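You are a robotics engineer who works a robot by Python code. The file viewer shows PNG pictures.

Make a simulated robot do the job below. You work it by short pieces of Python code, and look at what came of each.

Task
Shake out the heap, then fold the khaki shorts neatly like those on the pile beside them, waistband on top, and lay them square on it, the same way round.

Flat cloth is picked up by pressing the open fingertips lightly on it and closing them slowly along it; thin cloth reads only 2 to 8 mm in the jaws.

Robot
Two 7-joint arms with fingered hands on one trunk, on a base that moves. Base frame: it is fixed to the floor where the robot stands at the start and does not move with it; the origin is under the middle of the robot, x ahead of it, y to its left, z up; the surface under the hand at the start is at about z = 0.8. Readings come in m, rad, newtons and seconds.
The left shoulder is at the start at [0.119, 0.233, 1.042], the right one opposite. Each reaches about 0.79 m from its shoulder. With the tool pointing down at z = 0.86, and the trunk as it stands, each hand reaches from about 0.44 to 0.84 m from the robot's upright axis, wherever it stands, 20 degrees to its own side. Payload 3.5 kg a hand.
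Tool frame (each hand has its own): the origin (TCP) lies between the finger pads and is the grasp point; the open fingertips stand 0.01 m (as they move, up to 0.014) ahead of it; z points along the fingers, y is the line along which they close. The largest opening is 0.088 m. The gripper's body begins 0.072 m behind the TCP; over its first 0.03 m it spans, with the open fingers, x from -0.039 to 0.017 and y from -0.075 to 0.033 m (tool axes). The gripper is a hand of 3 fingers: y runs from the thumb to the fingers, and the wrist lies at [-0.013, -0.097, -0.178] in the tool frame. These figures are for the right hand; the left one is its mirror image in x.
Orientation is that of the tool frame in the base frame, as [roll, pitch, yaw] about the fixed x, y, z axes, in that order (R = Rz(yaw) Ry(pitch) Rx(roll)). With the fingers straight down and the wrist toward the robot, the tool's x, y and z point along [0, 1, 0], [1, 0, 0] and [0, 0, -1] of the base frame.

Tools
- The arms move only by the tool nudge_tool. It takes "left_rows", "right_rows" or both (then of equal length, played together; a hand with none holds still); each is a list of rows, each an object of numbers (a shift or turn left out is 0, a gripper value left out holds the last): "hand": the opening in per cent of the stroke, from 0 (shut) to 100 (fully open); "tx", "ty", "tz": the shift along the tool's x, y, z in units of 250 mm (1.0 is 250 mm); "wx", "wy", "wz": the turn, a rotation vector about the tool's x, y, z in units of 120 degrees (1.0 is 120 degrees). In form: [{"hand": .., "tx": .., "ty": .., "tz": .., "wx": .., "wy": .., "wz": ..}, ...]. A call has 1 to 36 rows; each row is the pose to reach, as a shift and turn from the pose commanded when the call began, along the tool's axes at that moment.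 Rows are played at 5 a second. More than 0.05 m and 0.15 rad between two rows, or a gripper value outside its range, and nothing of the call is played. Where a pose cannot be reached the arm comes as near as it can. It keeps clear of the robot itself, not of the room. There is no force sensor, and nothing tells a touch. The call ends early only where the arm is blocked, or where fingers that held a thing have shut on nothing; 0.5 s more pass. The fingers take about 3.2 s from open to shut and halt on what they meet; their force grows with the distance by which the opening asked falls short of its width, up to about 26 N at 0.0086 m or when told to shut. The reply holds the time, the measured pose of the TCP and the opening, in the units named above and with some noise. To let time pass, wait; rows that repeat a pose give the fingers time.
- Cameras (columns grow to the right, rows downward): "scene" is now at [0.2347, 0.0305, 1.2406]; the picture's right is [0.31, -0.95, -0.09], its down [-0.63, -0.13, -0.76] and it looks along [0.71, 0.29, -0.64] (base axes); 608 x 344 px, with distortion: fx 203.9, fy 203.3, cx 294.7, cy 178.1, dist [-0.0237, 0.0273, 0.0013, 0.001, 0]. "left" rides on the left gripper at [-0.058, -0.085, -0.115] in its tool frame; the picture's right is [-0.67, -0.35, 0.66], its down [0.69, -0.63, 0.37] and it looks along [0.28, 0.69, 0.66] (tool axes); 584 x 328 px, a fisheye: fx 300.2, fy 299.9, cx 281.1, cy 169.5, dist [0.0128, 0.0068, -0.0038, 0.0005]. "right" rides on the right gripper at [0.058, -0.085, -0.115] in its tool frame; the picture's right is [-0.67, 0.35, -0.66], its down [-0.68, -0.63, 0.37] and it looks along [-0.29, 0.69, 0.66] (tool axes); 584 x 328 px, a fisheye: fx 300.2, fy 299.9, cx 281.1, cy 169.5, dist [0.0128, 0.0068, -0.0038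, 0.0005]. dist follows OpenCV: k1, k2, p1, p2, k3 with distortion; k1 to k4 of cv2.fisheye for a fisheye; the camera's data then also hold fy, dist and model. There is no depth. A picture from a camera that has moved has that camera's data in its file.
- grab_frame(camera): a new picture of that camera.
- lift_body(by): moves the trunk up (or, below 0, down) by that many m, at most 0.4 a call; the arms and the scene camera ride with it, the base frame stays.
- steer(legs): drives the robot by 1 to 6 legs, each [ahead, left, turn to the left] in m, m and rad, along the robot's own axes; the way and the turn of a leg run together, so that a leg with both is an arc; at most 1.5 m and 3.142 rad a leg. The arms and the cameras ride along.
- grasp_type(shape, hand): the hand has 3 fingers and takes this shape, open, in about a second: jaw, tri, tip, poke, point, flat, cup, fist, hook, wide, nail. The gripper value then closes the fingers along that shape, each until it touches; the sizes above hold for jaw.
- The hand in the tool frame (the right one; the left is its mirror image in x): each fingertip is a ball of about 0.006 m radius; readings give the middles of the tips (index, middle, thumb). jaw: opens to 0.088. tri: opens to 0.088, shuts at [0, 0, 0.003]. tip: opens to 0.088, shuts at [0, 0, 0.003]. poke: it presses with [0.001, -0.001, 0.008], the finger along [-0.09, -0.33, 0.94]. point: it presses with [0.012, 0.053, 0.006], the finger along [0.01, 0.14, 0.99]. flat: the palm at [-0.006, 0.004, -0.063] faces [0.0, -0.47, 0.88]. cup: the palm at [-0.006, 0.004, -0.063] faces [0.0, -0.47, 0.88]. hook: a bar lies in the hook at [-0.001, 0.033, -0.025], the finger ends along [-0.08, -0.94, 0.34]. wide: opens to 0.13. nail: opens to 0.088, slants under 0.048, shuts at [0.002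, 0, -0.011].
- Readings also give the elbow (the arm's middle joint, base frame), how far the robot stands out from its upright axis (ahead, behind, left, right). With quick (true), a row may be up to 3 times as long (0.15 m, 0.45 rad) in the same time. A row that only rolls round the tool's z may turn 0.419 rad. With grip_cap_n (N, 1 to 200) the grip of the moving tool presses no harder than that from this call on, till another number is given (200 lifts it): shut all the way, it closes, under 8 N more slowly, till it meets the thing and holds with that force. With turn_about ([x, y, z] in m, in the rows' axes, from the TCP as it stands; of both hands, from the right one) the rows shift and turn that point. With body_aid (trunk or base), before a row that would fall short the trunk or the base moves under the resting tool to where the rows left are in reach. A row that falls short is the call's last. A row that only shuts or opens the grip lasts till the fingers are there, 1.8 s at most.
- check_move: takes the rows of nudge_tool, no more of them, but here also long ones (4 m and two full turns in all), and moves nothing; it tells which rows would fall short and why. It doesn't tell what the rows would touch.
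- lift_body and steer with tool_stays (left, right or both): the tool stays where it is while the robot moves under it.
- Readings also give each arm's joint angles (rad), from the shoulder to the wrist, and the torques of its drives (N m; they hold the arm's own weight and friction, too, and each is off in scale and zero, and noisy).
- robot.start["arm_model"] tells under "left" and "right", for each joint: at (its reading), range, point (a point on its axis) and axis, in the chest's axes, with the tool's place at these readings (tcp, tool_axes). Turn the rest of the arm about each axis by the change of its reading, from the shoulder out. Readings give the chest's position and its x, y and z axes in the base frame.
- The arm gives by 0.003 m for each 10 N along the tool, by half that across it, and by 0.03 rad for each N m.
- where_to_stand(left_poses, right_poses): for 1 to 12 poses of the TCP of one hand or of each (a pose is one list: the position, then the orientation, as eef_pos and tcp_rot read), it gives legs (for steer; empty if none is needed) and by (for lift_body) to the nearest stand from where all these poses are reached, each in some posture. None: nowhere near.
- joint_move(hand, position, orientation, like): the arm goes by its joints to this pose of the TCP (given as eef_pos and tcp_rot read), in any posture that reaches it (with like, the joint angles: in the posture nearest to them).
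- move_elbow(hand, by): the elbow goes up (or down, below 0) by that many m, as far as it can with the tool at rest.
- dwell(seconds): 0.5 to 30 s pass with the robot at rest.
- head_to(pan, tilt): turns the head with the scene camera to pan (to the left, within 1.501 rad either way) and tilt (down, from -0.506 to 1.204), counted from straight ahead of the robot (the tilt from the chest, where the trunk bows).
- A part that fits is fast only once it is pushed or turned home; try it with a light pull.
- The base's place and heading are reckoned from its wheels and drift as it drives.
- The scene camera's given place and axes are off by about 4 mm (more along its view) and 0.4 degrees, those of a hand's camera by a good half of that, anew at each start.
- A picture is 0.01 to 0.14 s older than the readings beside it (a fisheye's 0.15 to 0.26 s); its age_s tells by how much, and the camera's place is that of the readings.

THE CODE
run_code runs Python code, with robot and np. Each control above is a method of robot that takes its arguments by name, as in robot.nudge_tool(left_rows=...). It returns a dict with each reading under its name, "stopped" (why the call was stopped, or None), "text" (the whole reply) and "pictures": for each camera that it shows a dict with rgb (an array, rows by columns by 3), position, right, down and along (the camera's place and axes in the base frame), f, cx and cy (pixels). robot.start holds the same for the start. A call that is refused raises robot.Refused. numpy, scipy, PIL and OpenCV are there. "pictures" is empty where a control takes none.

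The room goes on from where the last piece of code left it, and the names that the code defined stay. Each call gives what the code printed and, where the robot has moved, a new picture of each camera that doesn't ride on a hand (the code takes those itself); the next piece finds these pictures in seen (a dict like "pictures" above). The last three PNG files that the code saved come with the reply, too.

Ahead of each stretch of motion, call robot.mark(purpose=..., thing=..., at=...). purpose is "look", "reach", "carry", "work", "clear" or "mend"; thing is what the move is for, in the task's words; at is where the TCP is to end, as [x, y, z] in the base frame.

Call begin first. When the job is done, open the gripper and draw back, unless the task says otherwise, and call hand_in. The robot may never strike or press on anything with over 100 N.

Request:
begin()

```text
The code runs in /workdir/runs/start0.
time_s: 0.0
left_eef_pos: [0.4458, 0.2661, 1.0967]
left_tcp_rot: [-3.142, 0.002, 1.571]
left_gripper_width: 0.0876
left_shape: jaw
left_fingertips: [[-0.0058, 0.0492, 0.0018], [0.009, 0.0501, 0.003], [0.0004, -0.0498, 0.0001]]
left_joint angles: [1.772, 1.665, -0.635, 2.159, 2.395, -2.079, 1.696]
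left_joint torques: [6.96, 2.45, 4.08, -3.1, -0.29, 0.03, 0.05]
left_elbow: [0.223, 0.5, 1.14]
right_eef_pos: [0.4802, -0.1525, 1.1191]
right_tcp_rot: [-3.138, 0.002, 1.573]
right_gripper_width: 0.0876
right_shape: jaw
right_fingertips: [[0.005, 0.0487, 0.0023], [-0.009, 0.051, 0.003], [-0.0003, -0.0505, 0.0011]]
right_joint angles: [2.32, 1.318, -1.199, 2.0, -2.162, 2.021, -2.597]
right_joint torques: [8.51, 0.73, 4.36, -2.47, -0.32, -0.17, 0.05]
right_elbow: [0.294, -0.423, 1.205]
trunk travel left (down, up): [-0.123, 0.331]
robot x, y, heading: [-0.0, -0.0017, -0.004]
stands out: [0.54, 0.24, 0.57, 0.48]
chest position: [0.0598, 0.0005, 1.0362]
chest axes: [[0.9576, -0.0001, -0.2881], [0.0, 1.0, -0.0004], [0.2881, 0.0004, 0.9576]]
head pan, tilt: [0.326, 0.417]
at 0 s; pictures: scene
```

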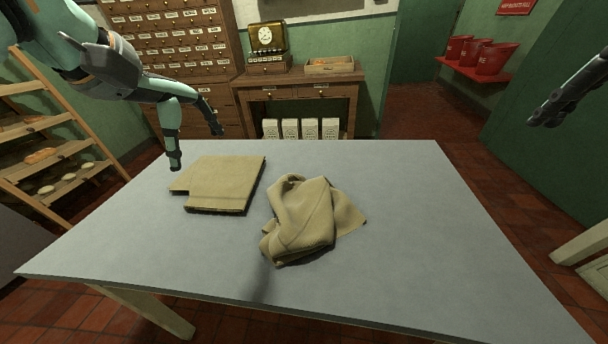

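```python
import numpy as np, cv2, json
from PIL import Image
S=robot.start
print(S.keys())
print(S['arm_model'])
for k,v in S['pictures'].items():
    print(k,{a:b for a,b in v.items() if a!='rgb'})
def save(p,name,scale=2,crop=None):
    im=p['rgb'] if isinstance(p,dict) else p
    if crop: im=im[crop[1]:crop[3],crop[0]:crop[2]]
    im=cv2.resize(np.ascontiguousarray(im),None,fx=scale,fy=scale,interpolation=cv2.INTER_CUBIC)
    Image.fromarray(im).save(name)
r=robot.grab_frame(camera='scene'); print(r['text']); P0=r['pictures']['scene']
save(P0,'s0.png',5,(150,130,400,290))
r=robot.grab_frame(camera='left'); L0=r['pictures']['left']; save(L0,'l0.png')
r=robot.grab_frame(camera='right'); R0=r['pictures']['right']; save(R0,'r0.png')
print({a:b for a,b in R0.items() if a!='rgb'})
```

```text
dict_keys(['stopped', 'text', 'time_s', 'left_eef_pos', 'left_tcp_rot', 'left_gripper_width', 'left_shape', 'left_fingertips', 'left_joint angles', 'left_joint torques', 'left_elbow', 'right_eef_pos', 'right_tcp_rot', 'right_gripper_width', 'right_shape', 'right_fingertips', 'right_joint angles', 'right_joint torques', 'right_elbow', 'trunk travel left (down, up)', 'robot x, y, heading', 'stands out', 'chest position', 'chest axes', 'head pan, tilt', 'pictures', 'arm_model'])
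{'left': {'at': [1.77238, 1.66504, -0.63565, 2.15932, 2.39459, -2.07869, 1.69716], 'range': [[-1.15192, 2.96706], [-0.40143, 2.56563], [-2.56563, 2.56563], [0.03491, 2.51327], [-2.86234, 2.86234], [-2.86234, 2.86234], [-3.00197, 3.00197]], 'point': [[0.0359, 0.1726, 0.0004], [0.0553, 0.2329, 0.0234], [0.0732, 0.3163, 0.0531], [0.1268, 0.4997, 0.1466], [0.1589, 0.4397, 0.2142], [0.2029, 0.2781, 0.3128], [0.2474, 0.278, 0.2804]], 'axis': [[0.0012, -0.9552, -0.2959], [-0.2036, -0.29, 0.9351], [-0.1988, -0.923, -0.3295], [0.8923, -0.0314, -0.4504], [-0.2268, 0.8314, -0.5073], [-0.91, 0.1094, -0.3999], [-0.8082, 0.0011, 0.5889]], 'slides': [False, False, False, False, False, False, False], 'tcp': [0.3474, 0.2652, 0.1709], 'tool_axes': [[0.0007, 1.0, -0.001], [0.9567, -0.0004, 0.2911], [0.2911, -0.0011, -0.9567]]}, 'right': {'at': [2.31884, 1.31772, -1.19939, 2.0005, -2.16176, 2.02074, -2.59688], 'range': [[-1.15192, 2.96706], [-0.40143, 2.56563], [-2.56563, 2.56563], [0.03491, 2.51327], [-2.86234, 2.86234], [-2.86234, 2.86234], [-3.00197, 3.00197]], 'point': [[0.0359, -0.1735, 0.0003], [0.0504, -0.231, 0.0323], [0.085, -0.2949, 0.086], [0.1753, -0.4237, 0.2292], [0.2023, -0.3481, 0.2818], [0.23, -0.1662, 0.3444], [0.2743, -0.1662, 0.3119]], 'axis': [[-0.001, -0.9555, 0.2951], [0.6828, -0.2162, -0.6978], [0.3829, -0.7075, 0.594], [-0.8621, -0.0427, 0.5049], [0.1422, 0.936, 0.3219], [0.1373, 0.74, -0.6585], [0.8062, -0.0001, -0.5917]], 'slides': [False, False, False, False, False, False, False], 'tcp': [0.3739, -0.1535, 0.202], 'tool_axes': [[-0.0006, 1.0, -0.0011], [0.9577, 0.0009, 0.2878], [0.2878, -0.0008, -0.9577]]}}
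scene {'position': array([0.2347, 0.0305, 1.2406]), 'right': array([ 0.3063, -0.9475, -0.0917]), 'down': array([-0.631 , -0.13  , -0.7648]), 'along': array([ 0.7127,  0.2922, -0.6377]), 'f': 203.9, 'cx': 294.7, 'cy': 178.1, 'fy': 203.3, 'dist': array([-0.0237,  0.0273,  0.0013,  0.001 ,  0.    ]), 'model': 'radial', 'age_s': 0.023}
right {'position': array([ 0.3948, -0.0935,  1.2345]), 'right': array([ 0.3517, -0.6686,  0.6552]), 'down': array([-0.6305, -0.6865, -0.3621]), 'along': array([ 0.6919, -0.2858, -0.663 ]), 'f': 300.2, 'cx': 281.1, 'cy': 169.5, 'fy': 299.9, 'dist': array([ 0.0128,  0.0068, -0.0038,  0.0005]), 'model': 'fisheye', 'age_s': 0.195}
left {'position': array([0.3603, 0.2086, 1.2117]), 'right': array([-0.3495, -0.6709, -0.654 ]), 'down': array([-0.6293,  0.6853, -0.3666]), 'along': array([ 0.6942,  0.2834, -0.6617]), 'f': 300.2, 'cx': 281.1, 'cy': 169.5, 'fy': 299.9, 'dist': array([ 0.0128,  0.0068, -0.0038,  0.0005]), 'model': 'fisheye', 'age_s': 0.165}
taken
{'position': array([ 0.3948, -0.0935,  1.2345]), 'right': array([ 0.3517, -0.6686,  0.6552]), 'down': array([-0.6305, -0.6865, -0.3621]), 'along': array([ 0.6919, -0.2858, -0.663 ]), 'f': 300.2, 'cx': 281.1, 'cy': 169.5, 'fy': 299.9, 'dist': array([ 0.0128,  0.0068, -0.0038,  0.0005]), 'model': 'fisheye', 'age_s': 0.195}
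at 0 s; pictures: s0.png, l0.png, r0.png
```

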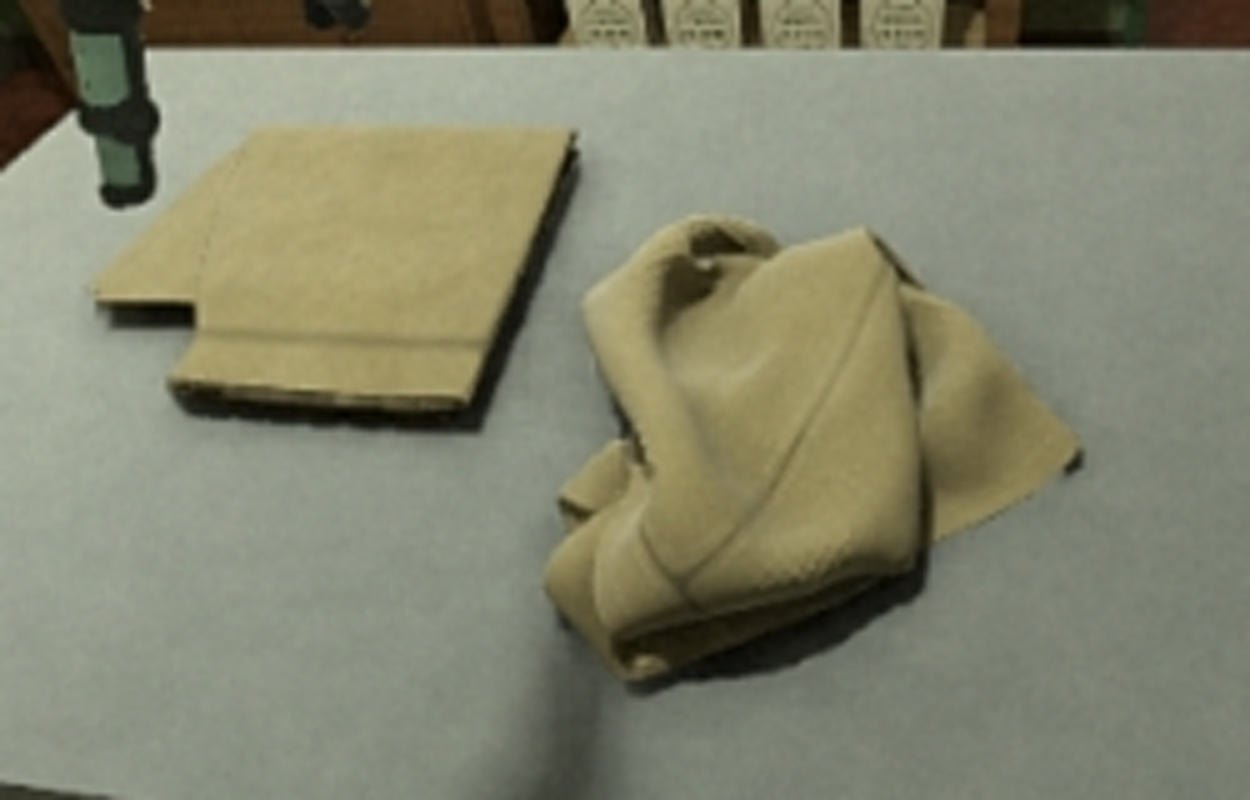

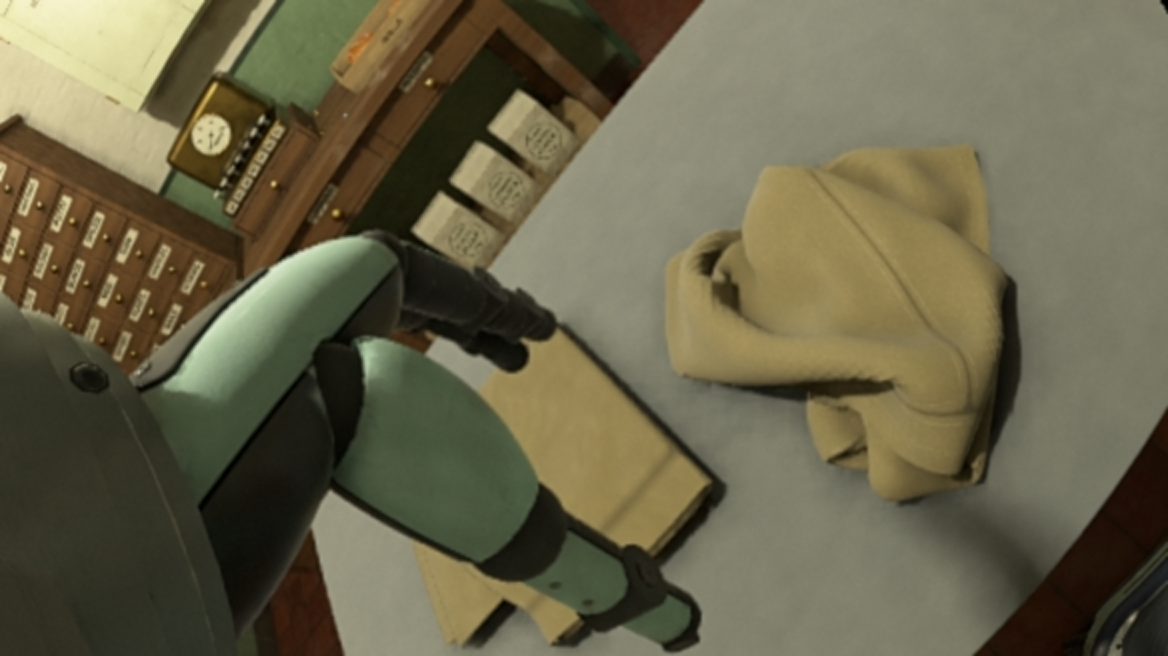

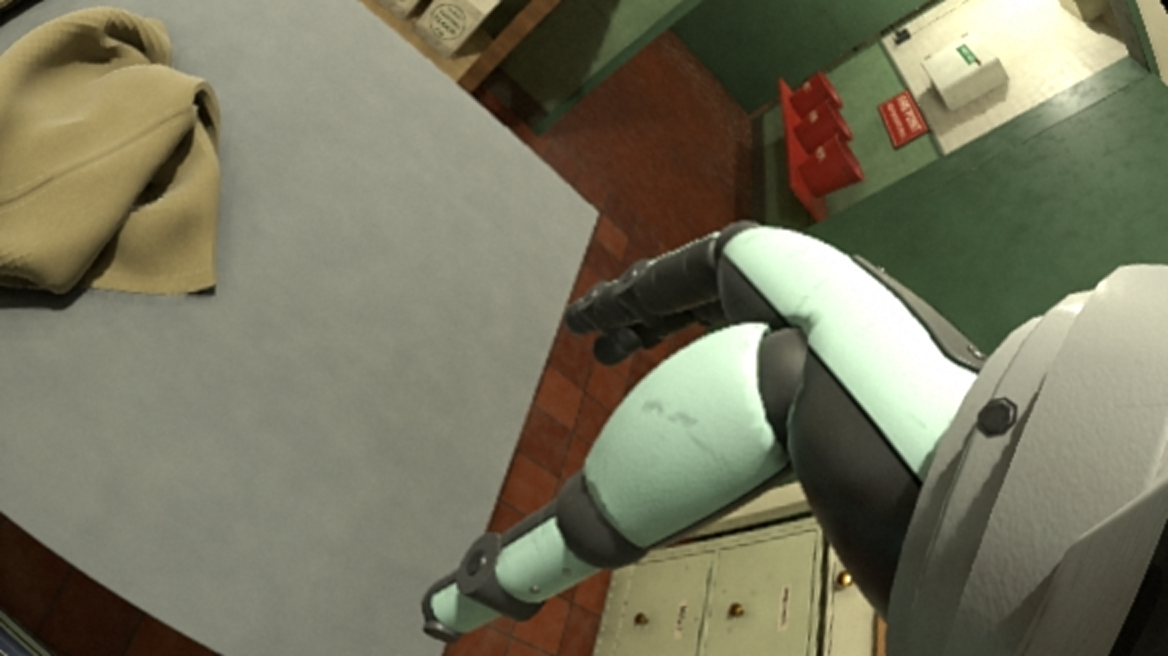

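```python
from scipy.spatial.transform import Rotation as Rot, Slerp
def camR(p):
    M=np.array([p['right'],p['down'],p['along']],float)
    u,s,vt=np.linalg.svd(M); return u@vt
def K(p): return np.array([[p['f'],0,p['cx']],[0,p['fy'],p['cy']],[0,0,1.]])
def proj(p,X):
    X=np.asarray(X,float).reshape(-1,3); c=(X-p['position'])@camR(p).T
    d=p['dist']
    if p['model']=='fisheye':
        r=np.hypot(c[:,0],c[:,1]); th=np.arctan2(r,c[:,2])
        td=th*(1+d[0]*th**2+d[1]*th**4+d[2]*th**6+d[3]*th**8)
        s=td/np.maximum(r,1e-9); x=c[:,0]*s; y=c[:,1]*s
    else:
        z=np.maximum(c[:,2],1e-3); a=c[:,0]/z;b=c[:,1]/z; r2=a*a+b*b
        k=1+d[0]*r2+d[1]*r2**2+d[4]*r2**3
        x=a*k+2*d[2]*a*b+d[3]*(r2+2*a*a); y=b*k+d[2]*(r2+2*b*b)+2*d[3]*a*b
    return np.c_[x*p['f']+p['cx'],y*p['fy']+p['cy']]
def ray(p,uv):
    uv=np.asarray(uv,float).reshape(-1,1,2)
    if p['model']=='fisheye': n=cv2.fisheye.undistortPoints(uv,K(p),np.array(p['dist'],float))
    else: n=cv2.undistortPointsIter(uv,K(p),np.array(p['dist'],float),None,None,(3,50,1e-9))
    n=n.reshape(-1,2); d=np.c_[n,np.ones(len(n))]@camR(p)
    return d/np.linalg.norm(d,axis=1)[:,None]
def onz(p,uv,z):
    d=ray(p,uv); t=(z-p['position'][2])/d[:,2]; return (p['position']+d*t[:,None]).squeeze()
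def tri(*obs):
    A=np.zeros((3,3));b=np.zeros(3)
    for p,uv in obs:
        d=ray(p,uv)[0]; M=np.eye(3)-np.outer(d,d); A+=M; b+=M@p['position']
    X=np.linalg.solve(A,b)
    return X.round(4),[round(float(np.linalg.norm(proj(p,X)[0]-uv)),1) for p,uv in obs]
def ortho(p,z,xr=(0.2,1.1),yr=(-0.55,0.75),ppm=1000,name=None,grid=0.05,marks=()):
    xs=np.arange(xr[1],xr[0],-1/ppm); ys=np.arange(yr[1],yr[0],-1/ppm)
    Y,X=np.meshgrid(ys,xs); uv=proj(p,np.c_[X.ravel(),Y.ravel(),np.full(X.size,z)]).astype(np.float32)
    im=cv2.remap(np.ascontiguousarray(p['rgb']),uv[:,0].reshape(X.shape),uv[:,1].reshape(X.shape),cv2.INTER_CUBIC)
    if grid:
        o=im.copy()
        for x in np.arange(np.ceil(xr[0]/grid)*grid,xr[1],grid):
            v=int(round((xr[1]-x)*ppm)); cv2.line(o,(0,v),(o.shape[1],v),(0,0,255),1); cv2.putText(im,'%.2f'%x,(2,v-2),0,0.4,(255,255,0),1);cv2.putText(o,'%.2f'%x,(2,v-2),0,0.4,(255,255,0),1)
        for y in np.arange(np.ceil(yr[0]/grid)*grid,yr[1],grid):
            u=int(round((yr[1]-y)*ppm)); cv2.line(o,(u,0),(u,o.shape[0]),(0,0,255),1); cv2.putText(im,'%.2f'%y,(u+2,12),0,0.4,(255,255,0),1);cv2.putText(o,'%.2f'%y,(u+2,12),0,0.4,(255,255,0),1)
        im=cv2.addWeighted(im,0.8,o,0.2,0)
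    for m in marks:
        cv2.circle(im,(int(round((yr[1]-m[1])*ppm)),int(round((xr[1]-m[0])*ppm))),4,(255,0,0),1)
    if name: Image.fromarray(im).save(name)
    return im
def sc(u,v,x0=150,y0=130,s=5): return np.array([(u+.5)/s-.5+x0,(v+.5)/s-.5+y0])
def h2(u,v): return sc(u,v,0,0,2)
print('leg corner',tri((P0,sc(1082,452)),(L0,h2(973,146)),(R0,h2(215,287))))
print('table corner',tri((P0,[436,140]),(R0,h2(599,212))))
print('pile near right',tri((P0,sc(472,400)),(L0,h2(711,482))))
print('pile far right',tri((P0,sc(574,130)),(L0,h2(558,326))))
print('pile crotch',tri((P0,sc(92,293)),(L0,h2(449,644))))
print('pile near left',tri((P0,sc(168,379)),(L0,h2(553,642))))
print('heap peak',tri((P0,sc(866,230)),(L0,h2(800,168)),(R0,h2(203,80))))
print('heap seam/band',tri((P0,sc(672,585)),(L0,h2(970,410))))
ortho(P0,0.8,name='o0.png',yr=(-0.55,0.95),xr=(0.1,1.3),ppm=800)
ortho(L0,0.82,name='o1.png',xr=(0.35,0.95),yr=(-0.1,0.7),ppm=1500)
save(L0,'l0.png',5,(310,50,530,270))
```

```text
leg corner (array([ 0.6108, -0.0049,  0.7963]), [1.7, 1.7, 1.6])
table corner (array([ 1.0572, -0.2356,  0.8059]), [1.1, 1.6])
pile near right (array([0.5592, 0.3346, 0.8008]), [0.6, 1.1])
pile far right (array([0.7781, 0.3652, 0.8372]), [1.5, 2.8])
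pile crotch (array([0.6112, 0.7021, 0.767 ]), [0.6, 0.8])
pile near left (array([0.5278, 0.5326, 0.8035]), [1.1, 1.7])
heap peak (array([0.6769, 0.1208, 0.8701]), [1.5, 6.0, 6.3])
heap seam/band (array([0.4547, 0.1627, 0.8417]), [1.6, 2.9])
at 0 s; pictures: o0.png, o1.png, l0.png
```

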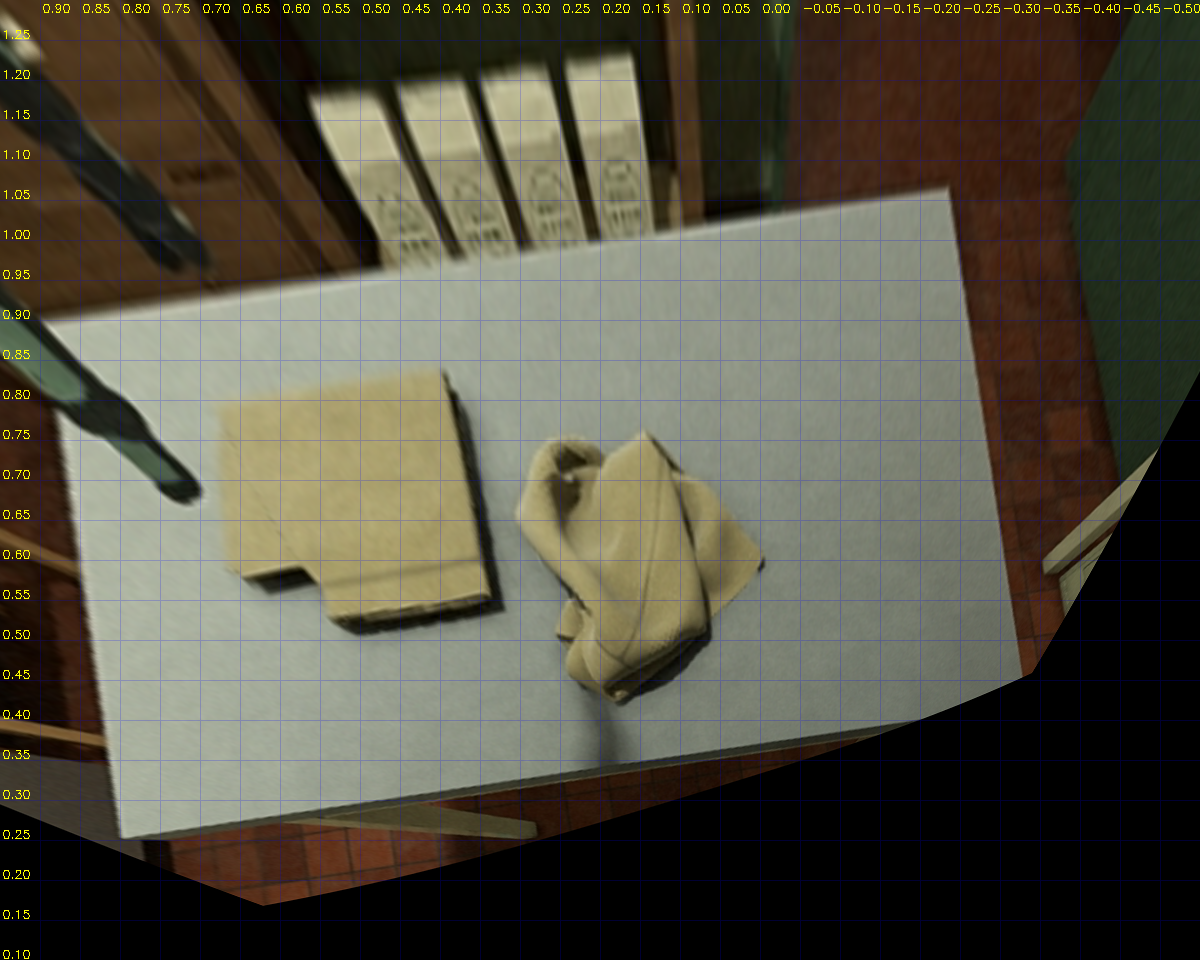

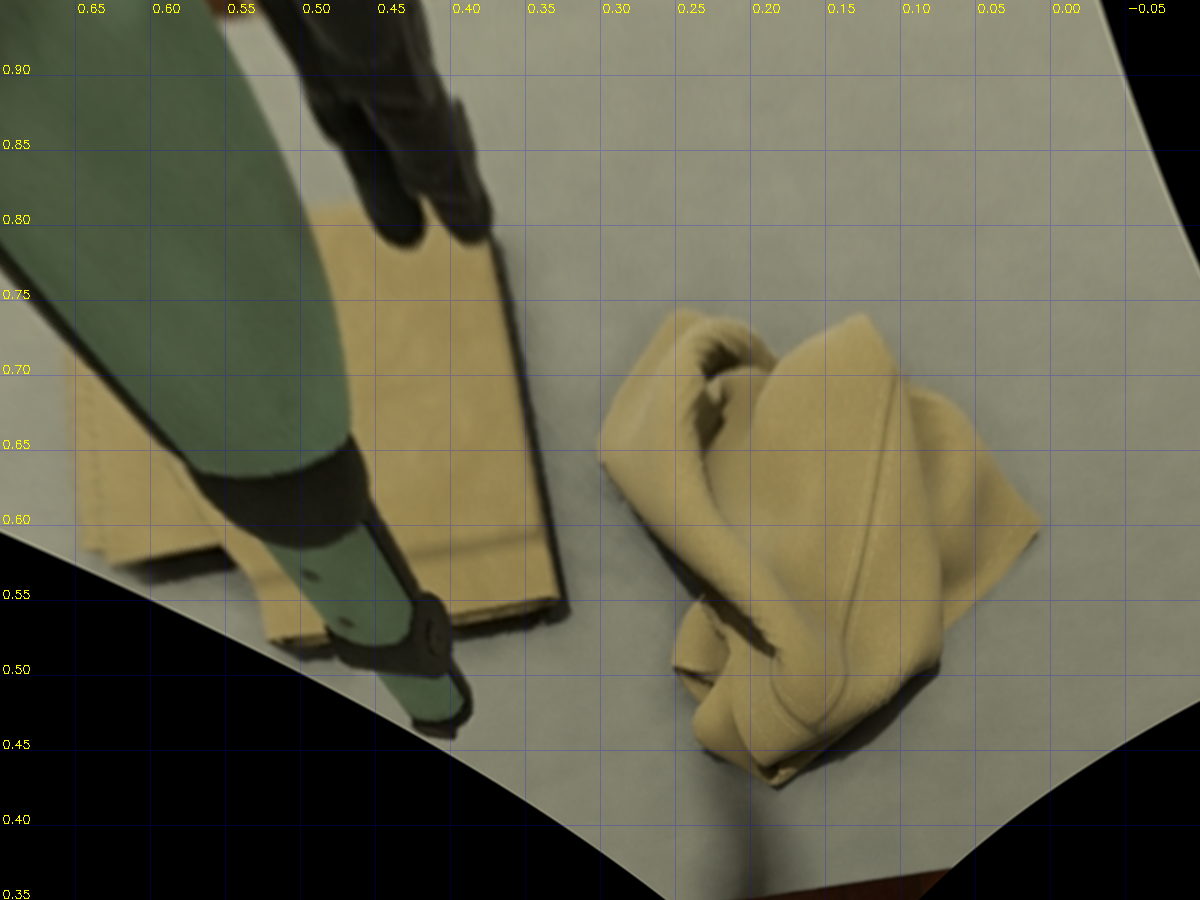

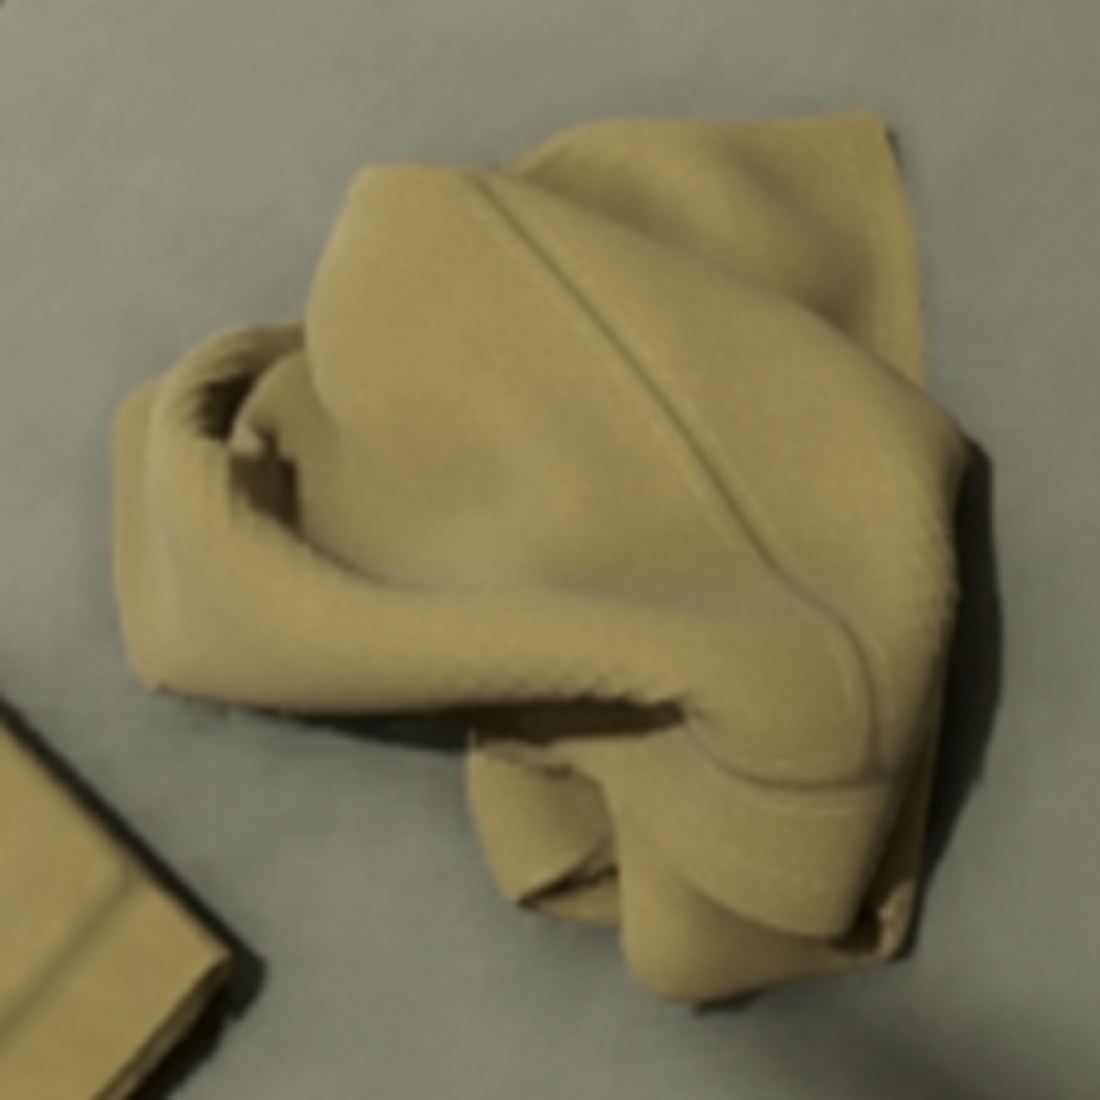

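```python
def grab(c,n=6):
    ps=[robot.grab_frame(camera=c)['pictures'][c] for i in range(n)]
    p=dict(ps[-1]); p['rgb']=np.clip(np.mean([q['rgb'].astype(float) for q in ps],0).round(),0,255).astype(np.uint8); return p
def zoom(p,name,crop,s=8,gain=True):
    im=p['rgb'][crop[1]:crop[3],crop[0]:crop[2]].astype(np.float32)
    im=cv2.resize(im,None,fx=s,fy=s,interpolation=cv2.INTER_LANCZOS4)
    im=im+0.8*(im-cv2.GaussianBlur(im,(0,0),s*1.2))
    if gain: im=im*min(2.0,235/np.percentile(im,99))
    im=np.clip(im,0,255).astype(np.uint8)
    st=10 if s>=5 else 20
    for u in range(int(np.ceil(crop[0]/st))*st,crop[2],st):
        x=int((u-crop[0]+.5)*s); cv2.line(im,(x,0),(x,6),(255,255,0),1); cv2.putText(im,str(u),(x-10,18),0,0.35,(255,255,0),1)
    for v in range(int(np.ceil(crop[1]/st))*st,crop[3],st):
        y=int((v-crop[1]+.5)*s); cv2.line(im,(0,y),(6,y),(255,255,0),1); cv2.putText(im,str(v),(8,y+4),0,0.35,(255,255,0),1)
    if name: Image.fromarray(im).save(name)
    return im
P0=grab('scene',10); L0=grab('left',10); R0=grab('right',6)
zoom(P0,'a.png',(250,165,375,275),9)
zoom(L0,'b.png',(385,160,515,262),9)
zoom(P0,'c.png',(160,148,275,222),10)
print(robot.grab_frame(camera='scene')['text'])
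```

```text
taken
at 0 s; pictures: a.png, b.png, c.png
```

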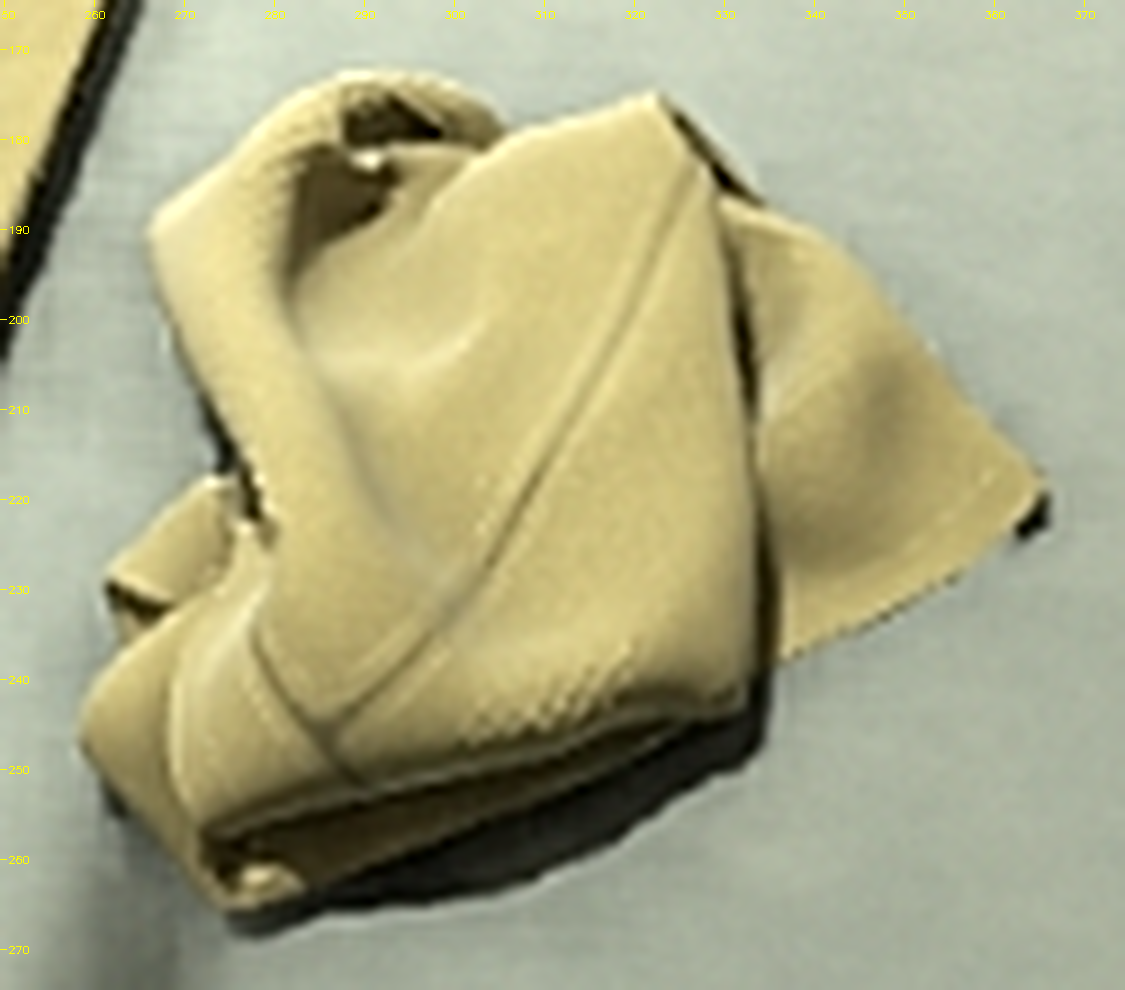

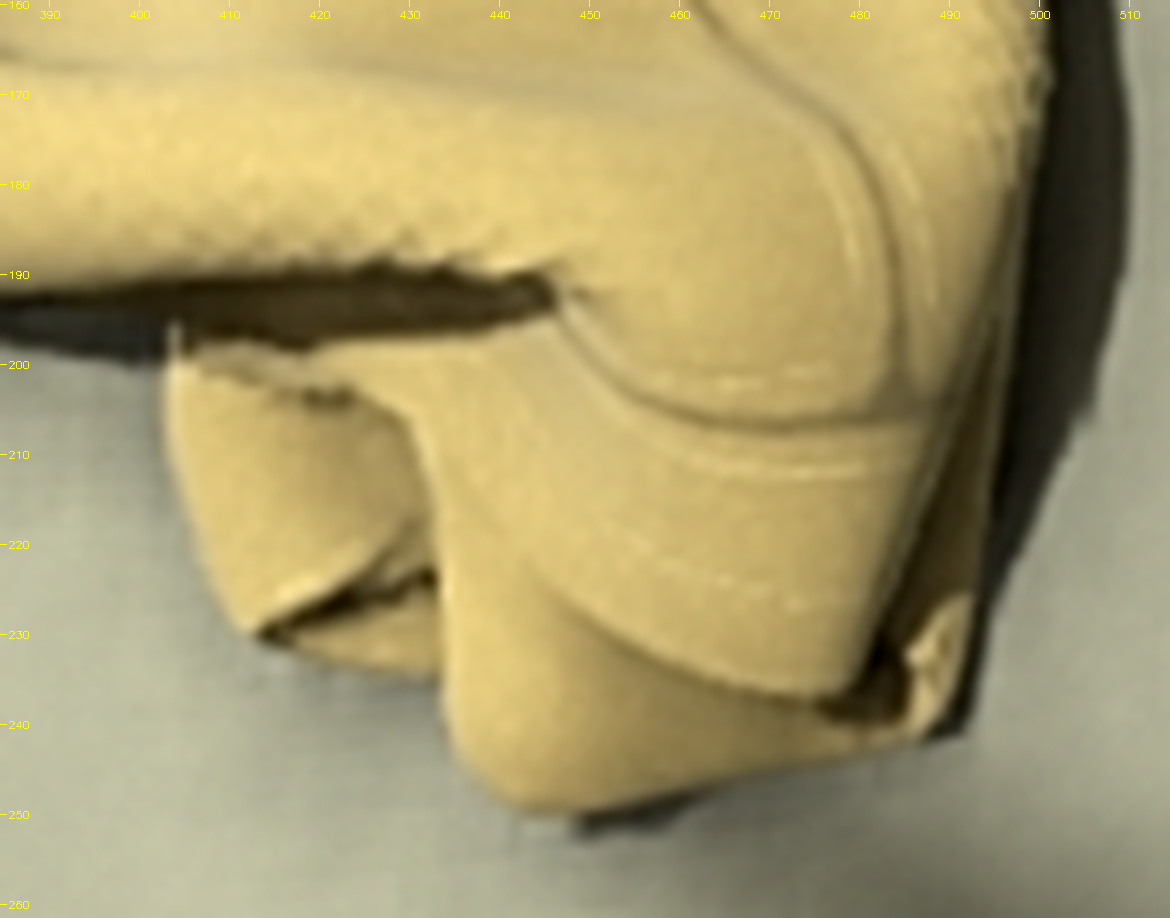

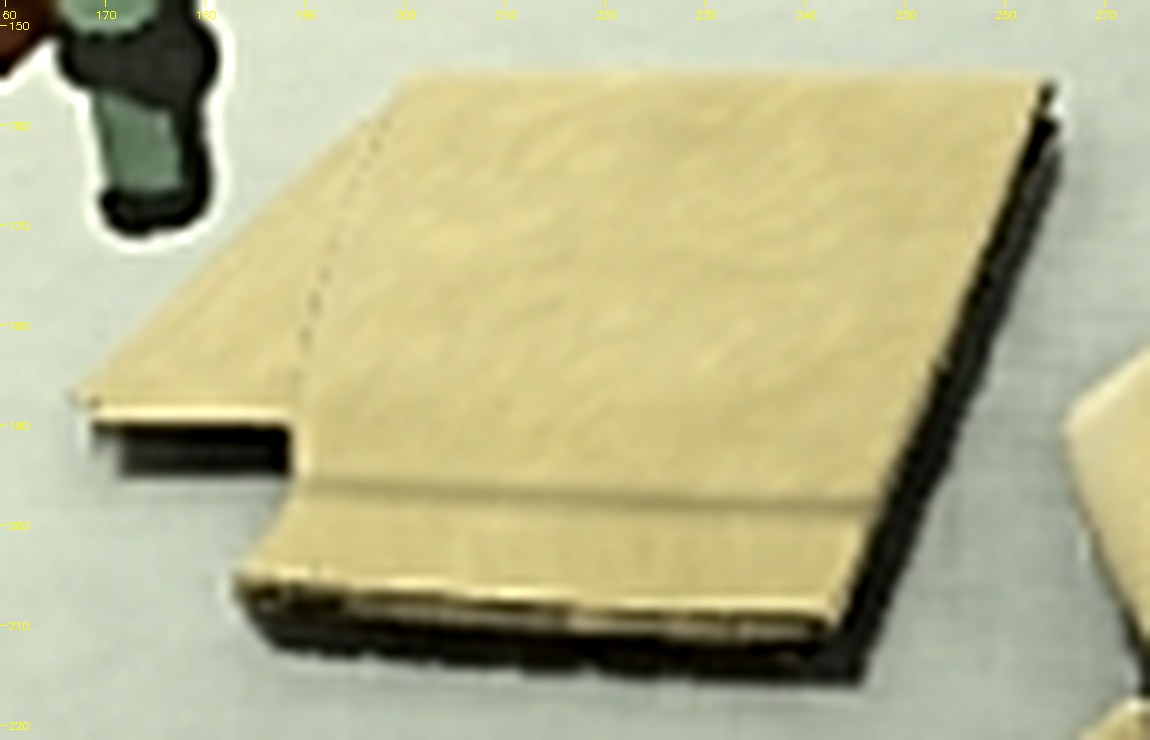

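```python
print('corner',tri((P0,[261.5,229.5]),(L0,[412.5,230])))
print('fold pt',tri((P0,[273.5,217.5]),(L0,[404,198])))
print('band free edge centre',tri((P0,[272,257]),(L0,[478,237])))
print('T',tri((P0,[286,246.5]),(L0,[484.5,206])))
print('band seam left',tri((P0,[277.5,233]),(L0,[446,194])))
print('low corner',tri((P0,[258.5,245]),(L0,[440,247])))
ST={'r':S}
def Rm(e): return Rot.from_euler('xyz',e).as_matrix()
def Eu(R): return Rot.from_matrix(R).as_euler('xyz')
R_DOWN=np.array([[0,1,0],[1,0,0],[0,0,-1.]])
def ori(yaw=0,pitch=0,roll=0):
    # yaw about base z; pitch>0: fingers point toward the hand's own forward (tool y side); roll>0: fingers point to the hand's left
    return Rot.from_euler('z',yaw,degrees=True).as_matrix()@Rot.from_euler('y',-pitch,degrees=True).as_matrix()@Rot.from_euler('x',roll,degrees=True).as_matrix()@R_DOWN
CMD={}
def sync(r=None,hands=('left','right')):
    r=r or ST['r']
    for h in hands:
        g=CMD[h][2] if h in CMD else 100
        CMD[h]=[np.array(r[h+'_eef_pos'],float),Rm(r[h+'_tcp_rot']),g]
sync()
def show(r):
    print('t',r['time_s'],'stopped',r['stopped'])
    for h in ('left','right'):
        print(h,r[h+'_eef_pos'],'w',r[h+'_gripper_width'],'q',r[h+'_joint angles'],'elb',r[h+'_elbow'],'err',(np.array(r[h+'_eef_pos'])-CMD[h][0]).round(4),round(Rot.from_matrix(CMD[h][1].T@Rm(r[h+'_tcp_rot'])).magnitude(),3))
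def torows(h,poses):
    p0,R0_,g0=CMD[h]; rows=[]
    for p,R,g in poses:
        t=R0_.T@(np.asarray(p)-p0)/0.25; w=Rot.from_matrix(R0_.T@R).as_rotvec()/np.radians(120)
        rows.append(dict(hand=float(np.clip(g,0,100)),tx=float(t[0]),ty=float(t[1]),tz=float(t[2]),wx=float(w[0]),wy=float(w[1]),wz=float(w[2])))
    return rows
from scipy.interpolate import PchipInterpolator
def path(h,wps,ease=True):
    """wps: list of (row number, pos or None, R or None, grip or None); smooth through them"""
    p,R,g=CMD[h]; T=[0];Pp=[p];Rs=[R];G=[g]
    for n,a,b,c in wps:
        T.append(n);Pp.append(np.array(a,float) if a is not None else Pp[-1]);Rs.append(b if b is not None else Rs[-1]);G.append(c if c is not None else G[-1])
    N=T[-1]; t=np.arange(1,N+1,dtype=float)
    if ease and N>=5:
        v=np.ones(N); v[0]=v[-1]=0.5; t=np.cumsum(v)/v.sum()*N; t[-1]=N
    pos=PchipInterpolator(T,np.array(Pp))(t) if len(T)>2 else np.array([Pp[0]+(Pp[1]-Pp[0])*k/N for k in t])
    rot=Slerp(T,Rot.from_matrix(np.array(Rs)))(t).as_matrix(); gr=np.interp(t,T,G)
    return [(pos[i],rot[i],gr[i]) for i in range(N)]
def steps(h,poses):
    pp=[CMD[h]]+list(poses)
    return round(max(np.linalg.norm(a[0]-b[0]) for a,b in zip(pp,pp[1:])),4),round(max(Rot.from_matrix(a[1].T@b[1]).magnitude() for a,b in zip(pp,pp[1:])),3)
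def prep(left,right):
    d={k:list(v) for k,v in (('left',left),('right',right)) if v}
    n=max(len(v) for v in d.values())
    for k in d: d[k]+= [d[k][-1]]*(n-len(d[k]))
    return d
def check(left=None,right=None):
    d=prep(left,right); print({h:steps(h,v) for h,v in d.items()})
    r=robot.check_move(**{h+'_rows':torows(h,v) for h,v in d.items()}); print(r['text']); return r
def go(left=None,right=None,**kw):
    d=prep(left,right)
    r=robot.nudge_tool(**{h+'_rows':torows(h,v) for h,v in d.items()},**kw); ST['r']=r
    for h,v in d.items(): CMD[h]=[np.array(v[-1][0]),v[-1][1],v[-1][2]]
    show(r)
    bad=[h for h in CMD if np.linalg.norm(np.array(r[h+'_eef_pos'])-CMD[h][0])>0.008 or Rot.from_matrix(CMD[h][1].T@Rm(r[h+'_tcp_rot'])).magnitude()>0.06]
    if r['stopped'] or bad:
        print('!!',bad,r['text'][:700]); sync(r)
    return r
pl=path('left',[(8,[0.50,0.25,0.92],ori(0),70)])
check(left=pl)
```

```text
corner (array([0.5132, 0.256 , 0.7936]), [1.2, 2.1])
fold pt (array([0.556 , 0.2362, 0.8009]), [1.7, 3.1])
band free edge centre (array([0.4393, 0.192 , 0.8081]), [1.0, 1.7])
T (array([0.4578, 0.1618, 0.8342]), [0.5, 0.9])
band seam left (array([0.4961, 0.1912, 0.8347]), [4.4, 8.2])
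low corner (array([0.4646, 0.2397, 0.8005]), [1.4, 2.5])
{'left': (np.float64(0.0265), 0.0)}
every row is in reach
left fingertips at the last pose, as now bent (base frame): [[0.548, 0.245, 0.92], [0.549, 0.259, 0.919], [0.449, 0.25, 0.921]]
at 0 s; pictures: scene
```

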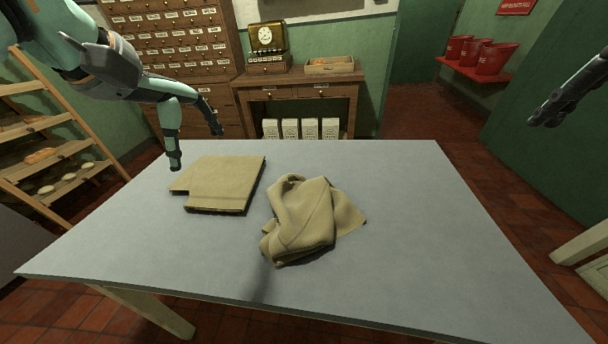

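```python
import time
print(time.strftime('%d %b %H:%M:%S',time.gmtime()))
robot.mark(purpose='reach',thing='waistband corner of the khaki shorts',at=[0.51,0.245,0.81])
pl=path('left',[(7,[0.50,0.25,0.915],ori(0),70)])
go(left=pl)
L1=grab('left',5); save(L1,'a.png',2)
zoom(L1,'b.png',(320,170,520,328),6)
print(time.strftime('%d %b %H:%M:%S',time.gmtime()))
```

```text
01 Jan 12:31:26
t 2.5 stopped None
left [0.4988, 0.2497, 0.9162] w 0.0616 q [1.281, 1.543, -0.728, 2.313, 1.681, -1.637, 1.648] elb [0.248, 0.506, 1.068] err [-0.0012 -0.0003  0.0012] 0.004
right [0.4801, -0.1525, 1.1191] w 0.0876 q [2.32, 1.318, -1.199, 2.0, -2.161, 2.023, -2.597] elb [0.2939, -0.423, 1.206] err [-0.0001  0.      0.    ] 0.003
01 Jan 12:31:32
at 2 s; pictures: scene, a.png, b.png
```

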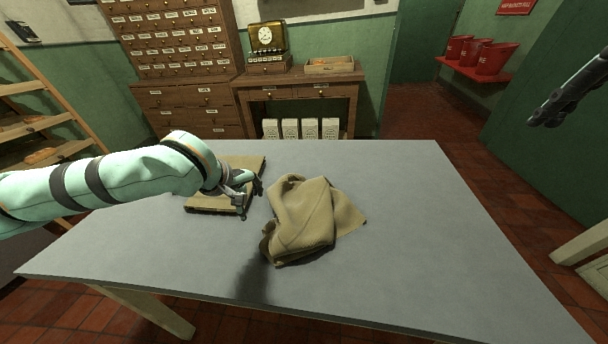

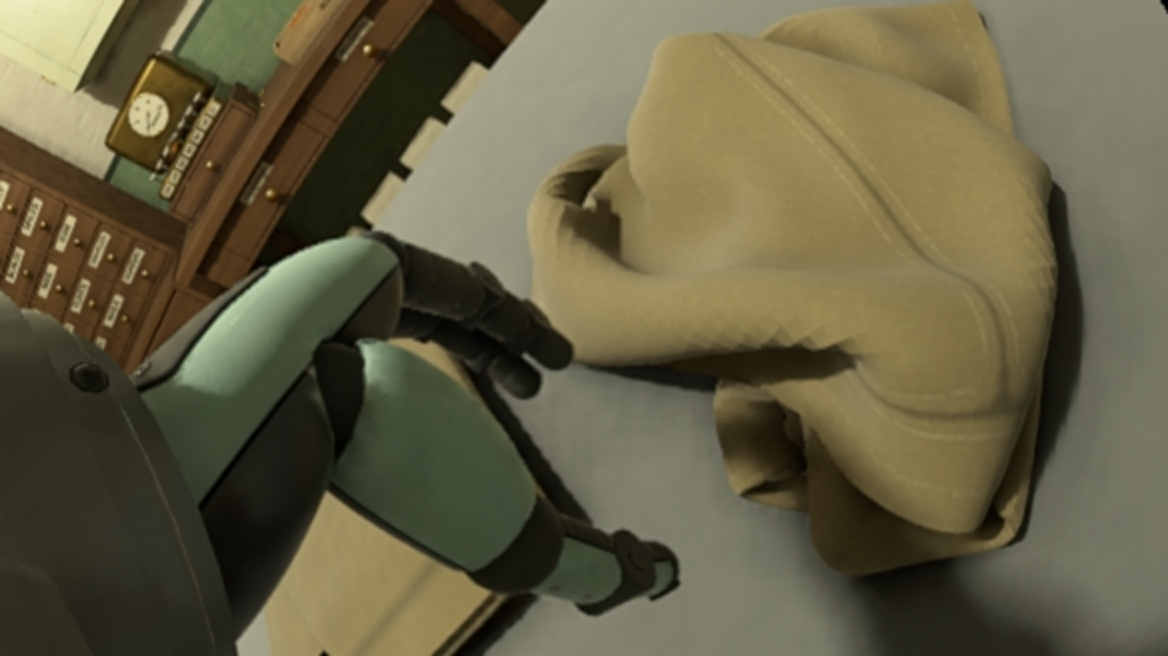

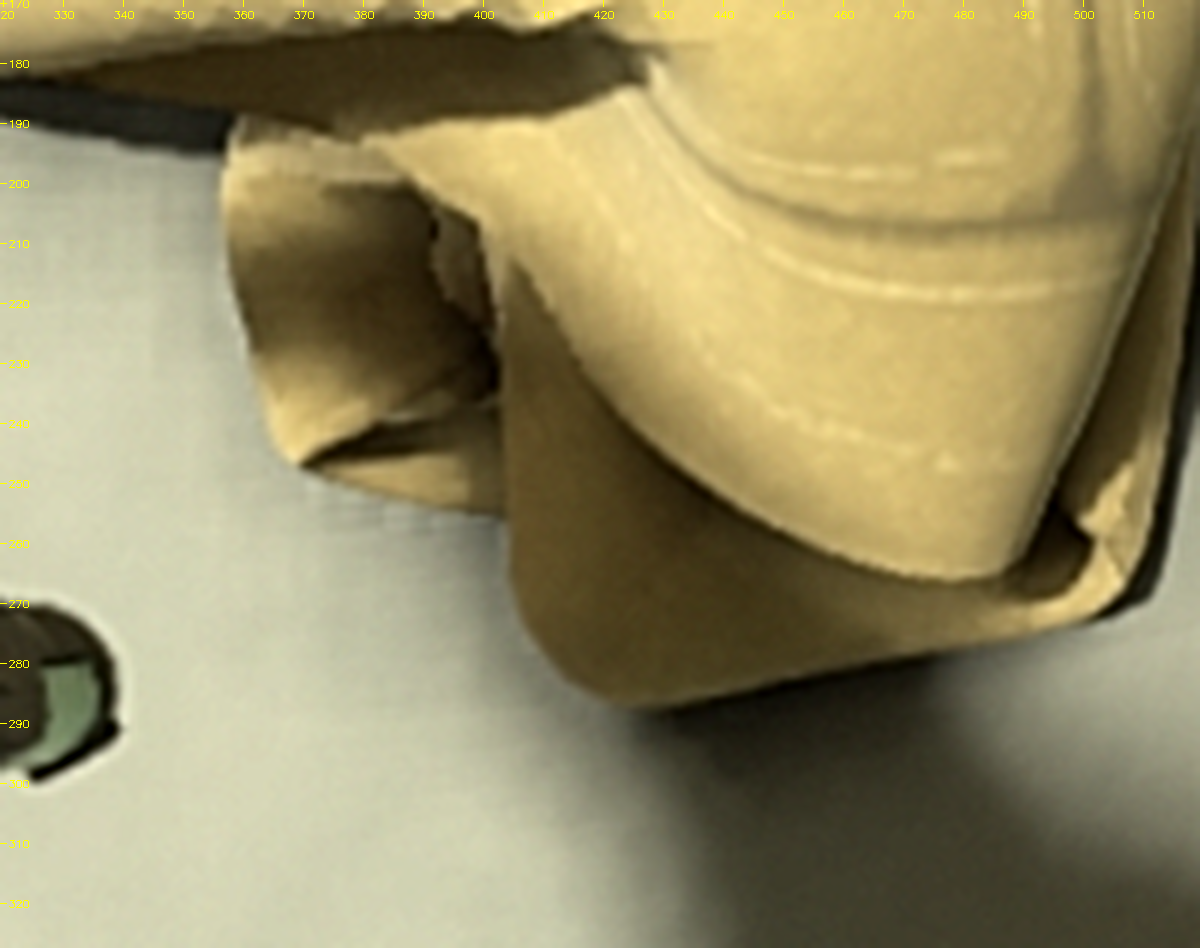

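```python
P1=seen['scene']
for n,a,b,c in [('corner',[412.5,230.3],[369.5,247],[261.5,229.5]),('fold',[403.5,198],[358,193],[273.5,217.5]),('T',[484.5,206],[503,207],[286,246.5]),('edge c',[478,237],[487,265],[272,257]),('seam l',[446,194],[427,180],None),('leg',[486.5,73],[484,-1],None),('low',[445,250],[425,287],None),('nr',[487,242],[503,272],[275,265.5]),('under',[433,235],[403,256],None),('pile nl',h2(553,642),h2(447,655),None)]:
    print(n,tri((L0,a),(L1,b)), tri((L0,a),(L1,b),(P0,c)) if c else '')
im=L1['rgb'][175:295,345:465].astype(np.float32)/255
im=cv2.resize(im,None,fx=9,fy=9,interpolation=cv2.INTER_LANCZOS4)
g=im.mean(2); g=np.log(np.clip(g,0.02,1)); g=(g-cv2.GaussianBlur(g,(0,0),25))*1.5+0.5+0.15*(g-g.mean())
Image.fromarray((np.clip(g,0,1)*255).astype(np.uint8)).save('a.png')
ortho(L1,0.815,name='b.png',xr=(0.4,0.62),yr=(0.08,0.32),ppm=4500,grid=0.02)
```

```text
corner (array([0.5115, 0.2538, 0.8036]), [0.3, 0.5]) (array([0.5142, 0.2565, 0.7928]), [1.6, 1.7, 1.3])
fold (array([0.5606, 0.235 , 0.8014]), [0.3, 0.4]) (array([0.5572, 0.236 , 0.8017]), [2.3, 2.9, 2.2])
T (array([0.4429, 0.169 , 0.8944]), [0.3, 0.8]) (array([0.4558, 0.1608, 0.838 ]), [1.7, 2.5, 0.5])
edge c (array([0.4359, 0.191 , 0.8326]), [0.9, 1.7]) (array([0.4383, 0.191 , 0.8105]), [1.8, 2.0, 1.1])
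seam l (array([0.5062, 0.1852, 0.8358]), [1.2, 2.2]) 
leg (array([0.6004, 0.0048, 0.8178]), [0.4, 0.6]) 
low (array([0.4552, 0.2337, 0.8134]), [1.1, 2.0]) 
nr (array([0.4266, 0.1855, 0.8158]), [0.9, 1.8]) (array([0.429 , 0.1845, 0.7901]), [1.6, 2.0, 0.5])
under (array([0.4864, 0.2352, 0.8036]), [0.0, 0.0]) 
pile nl (array([0.6398, 0.7011, 0.5814]), [6.3, 7.6])
at 2 s; pictures: a.png, b.png
```

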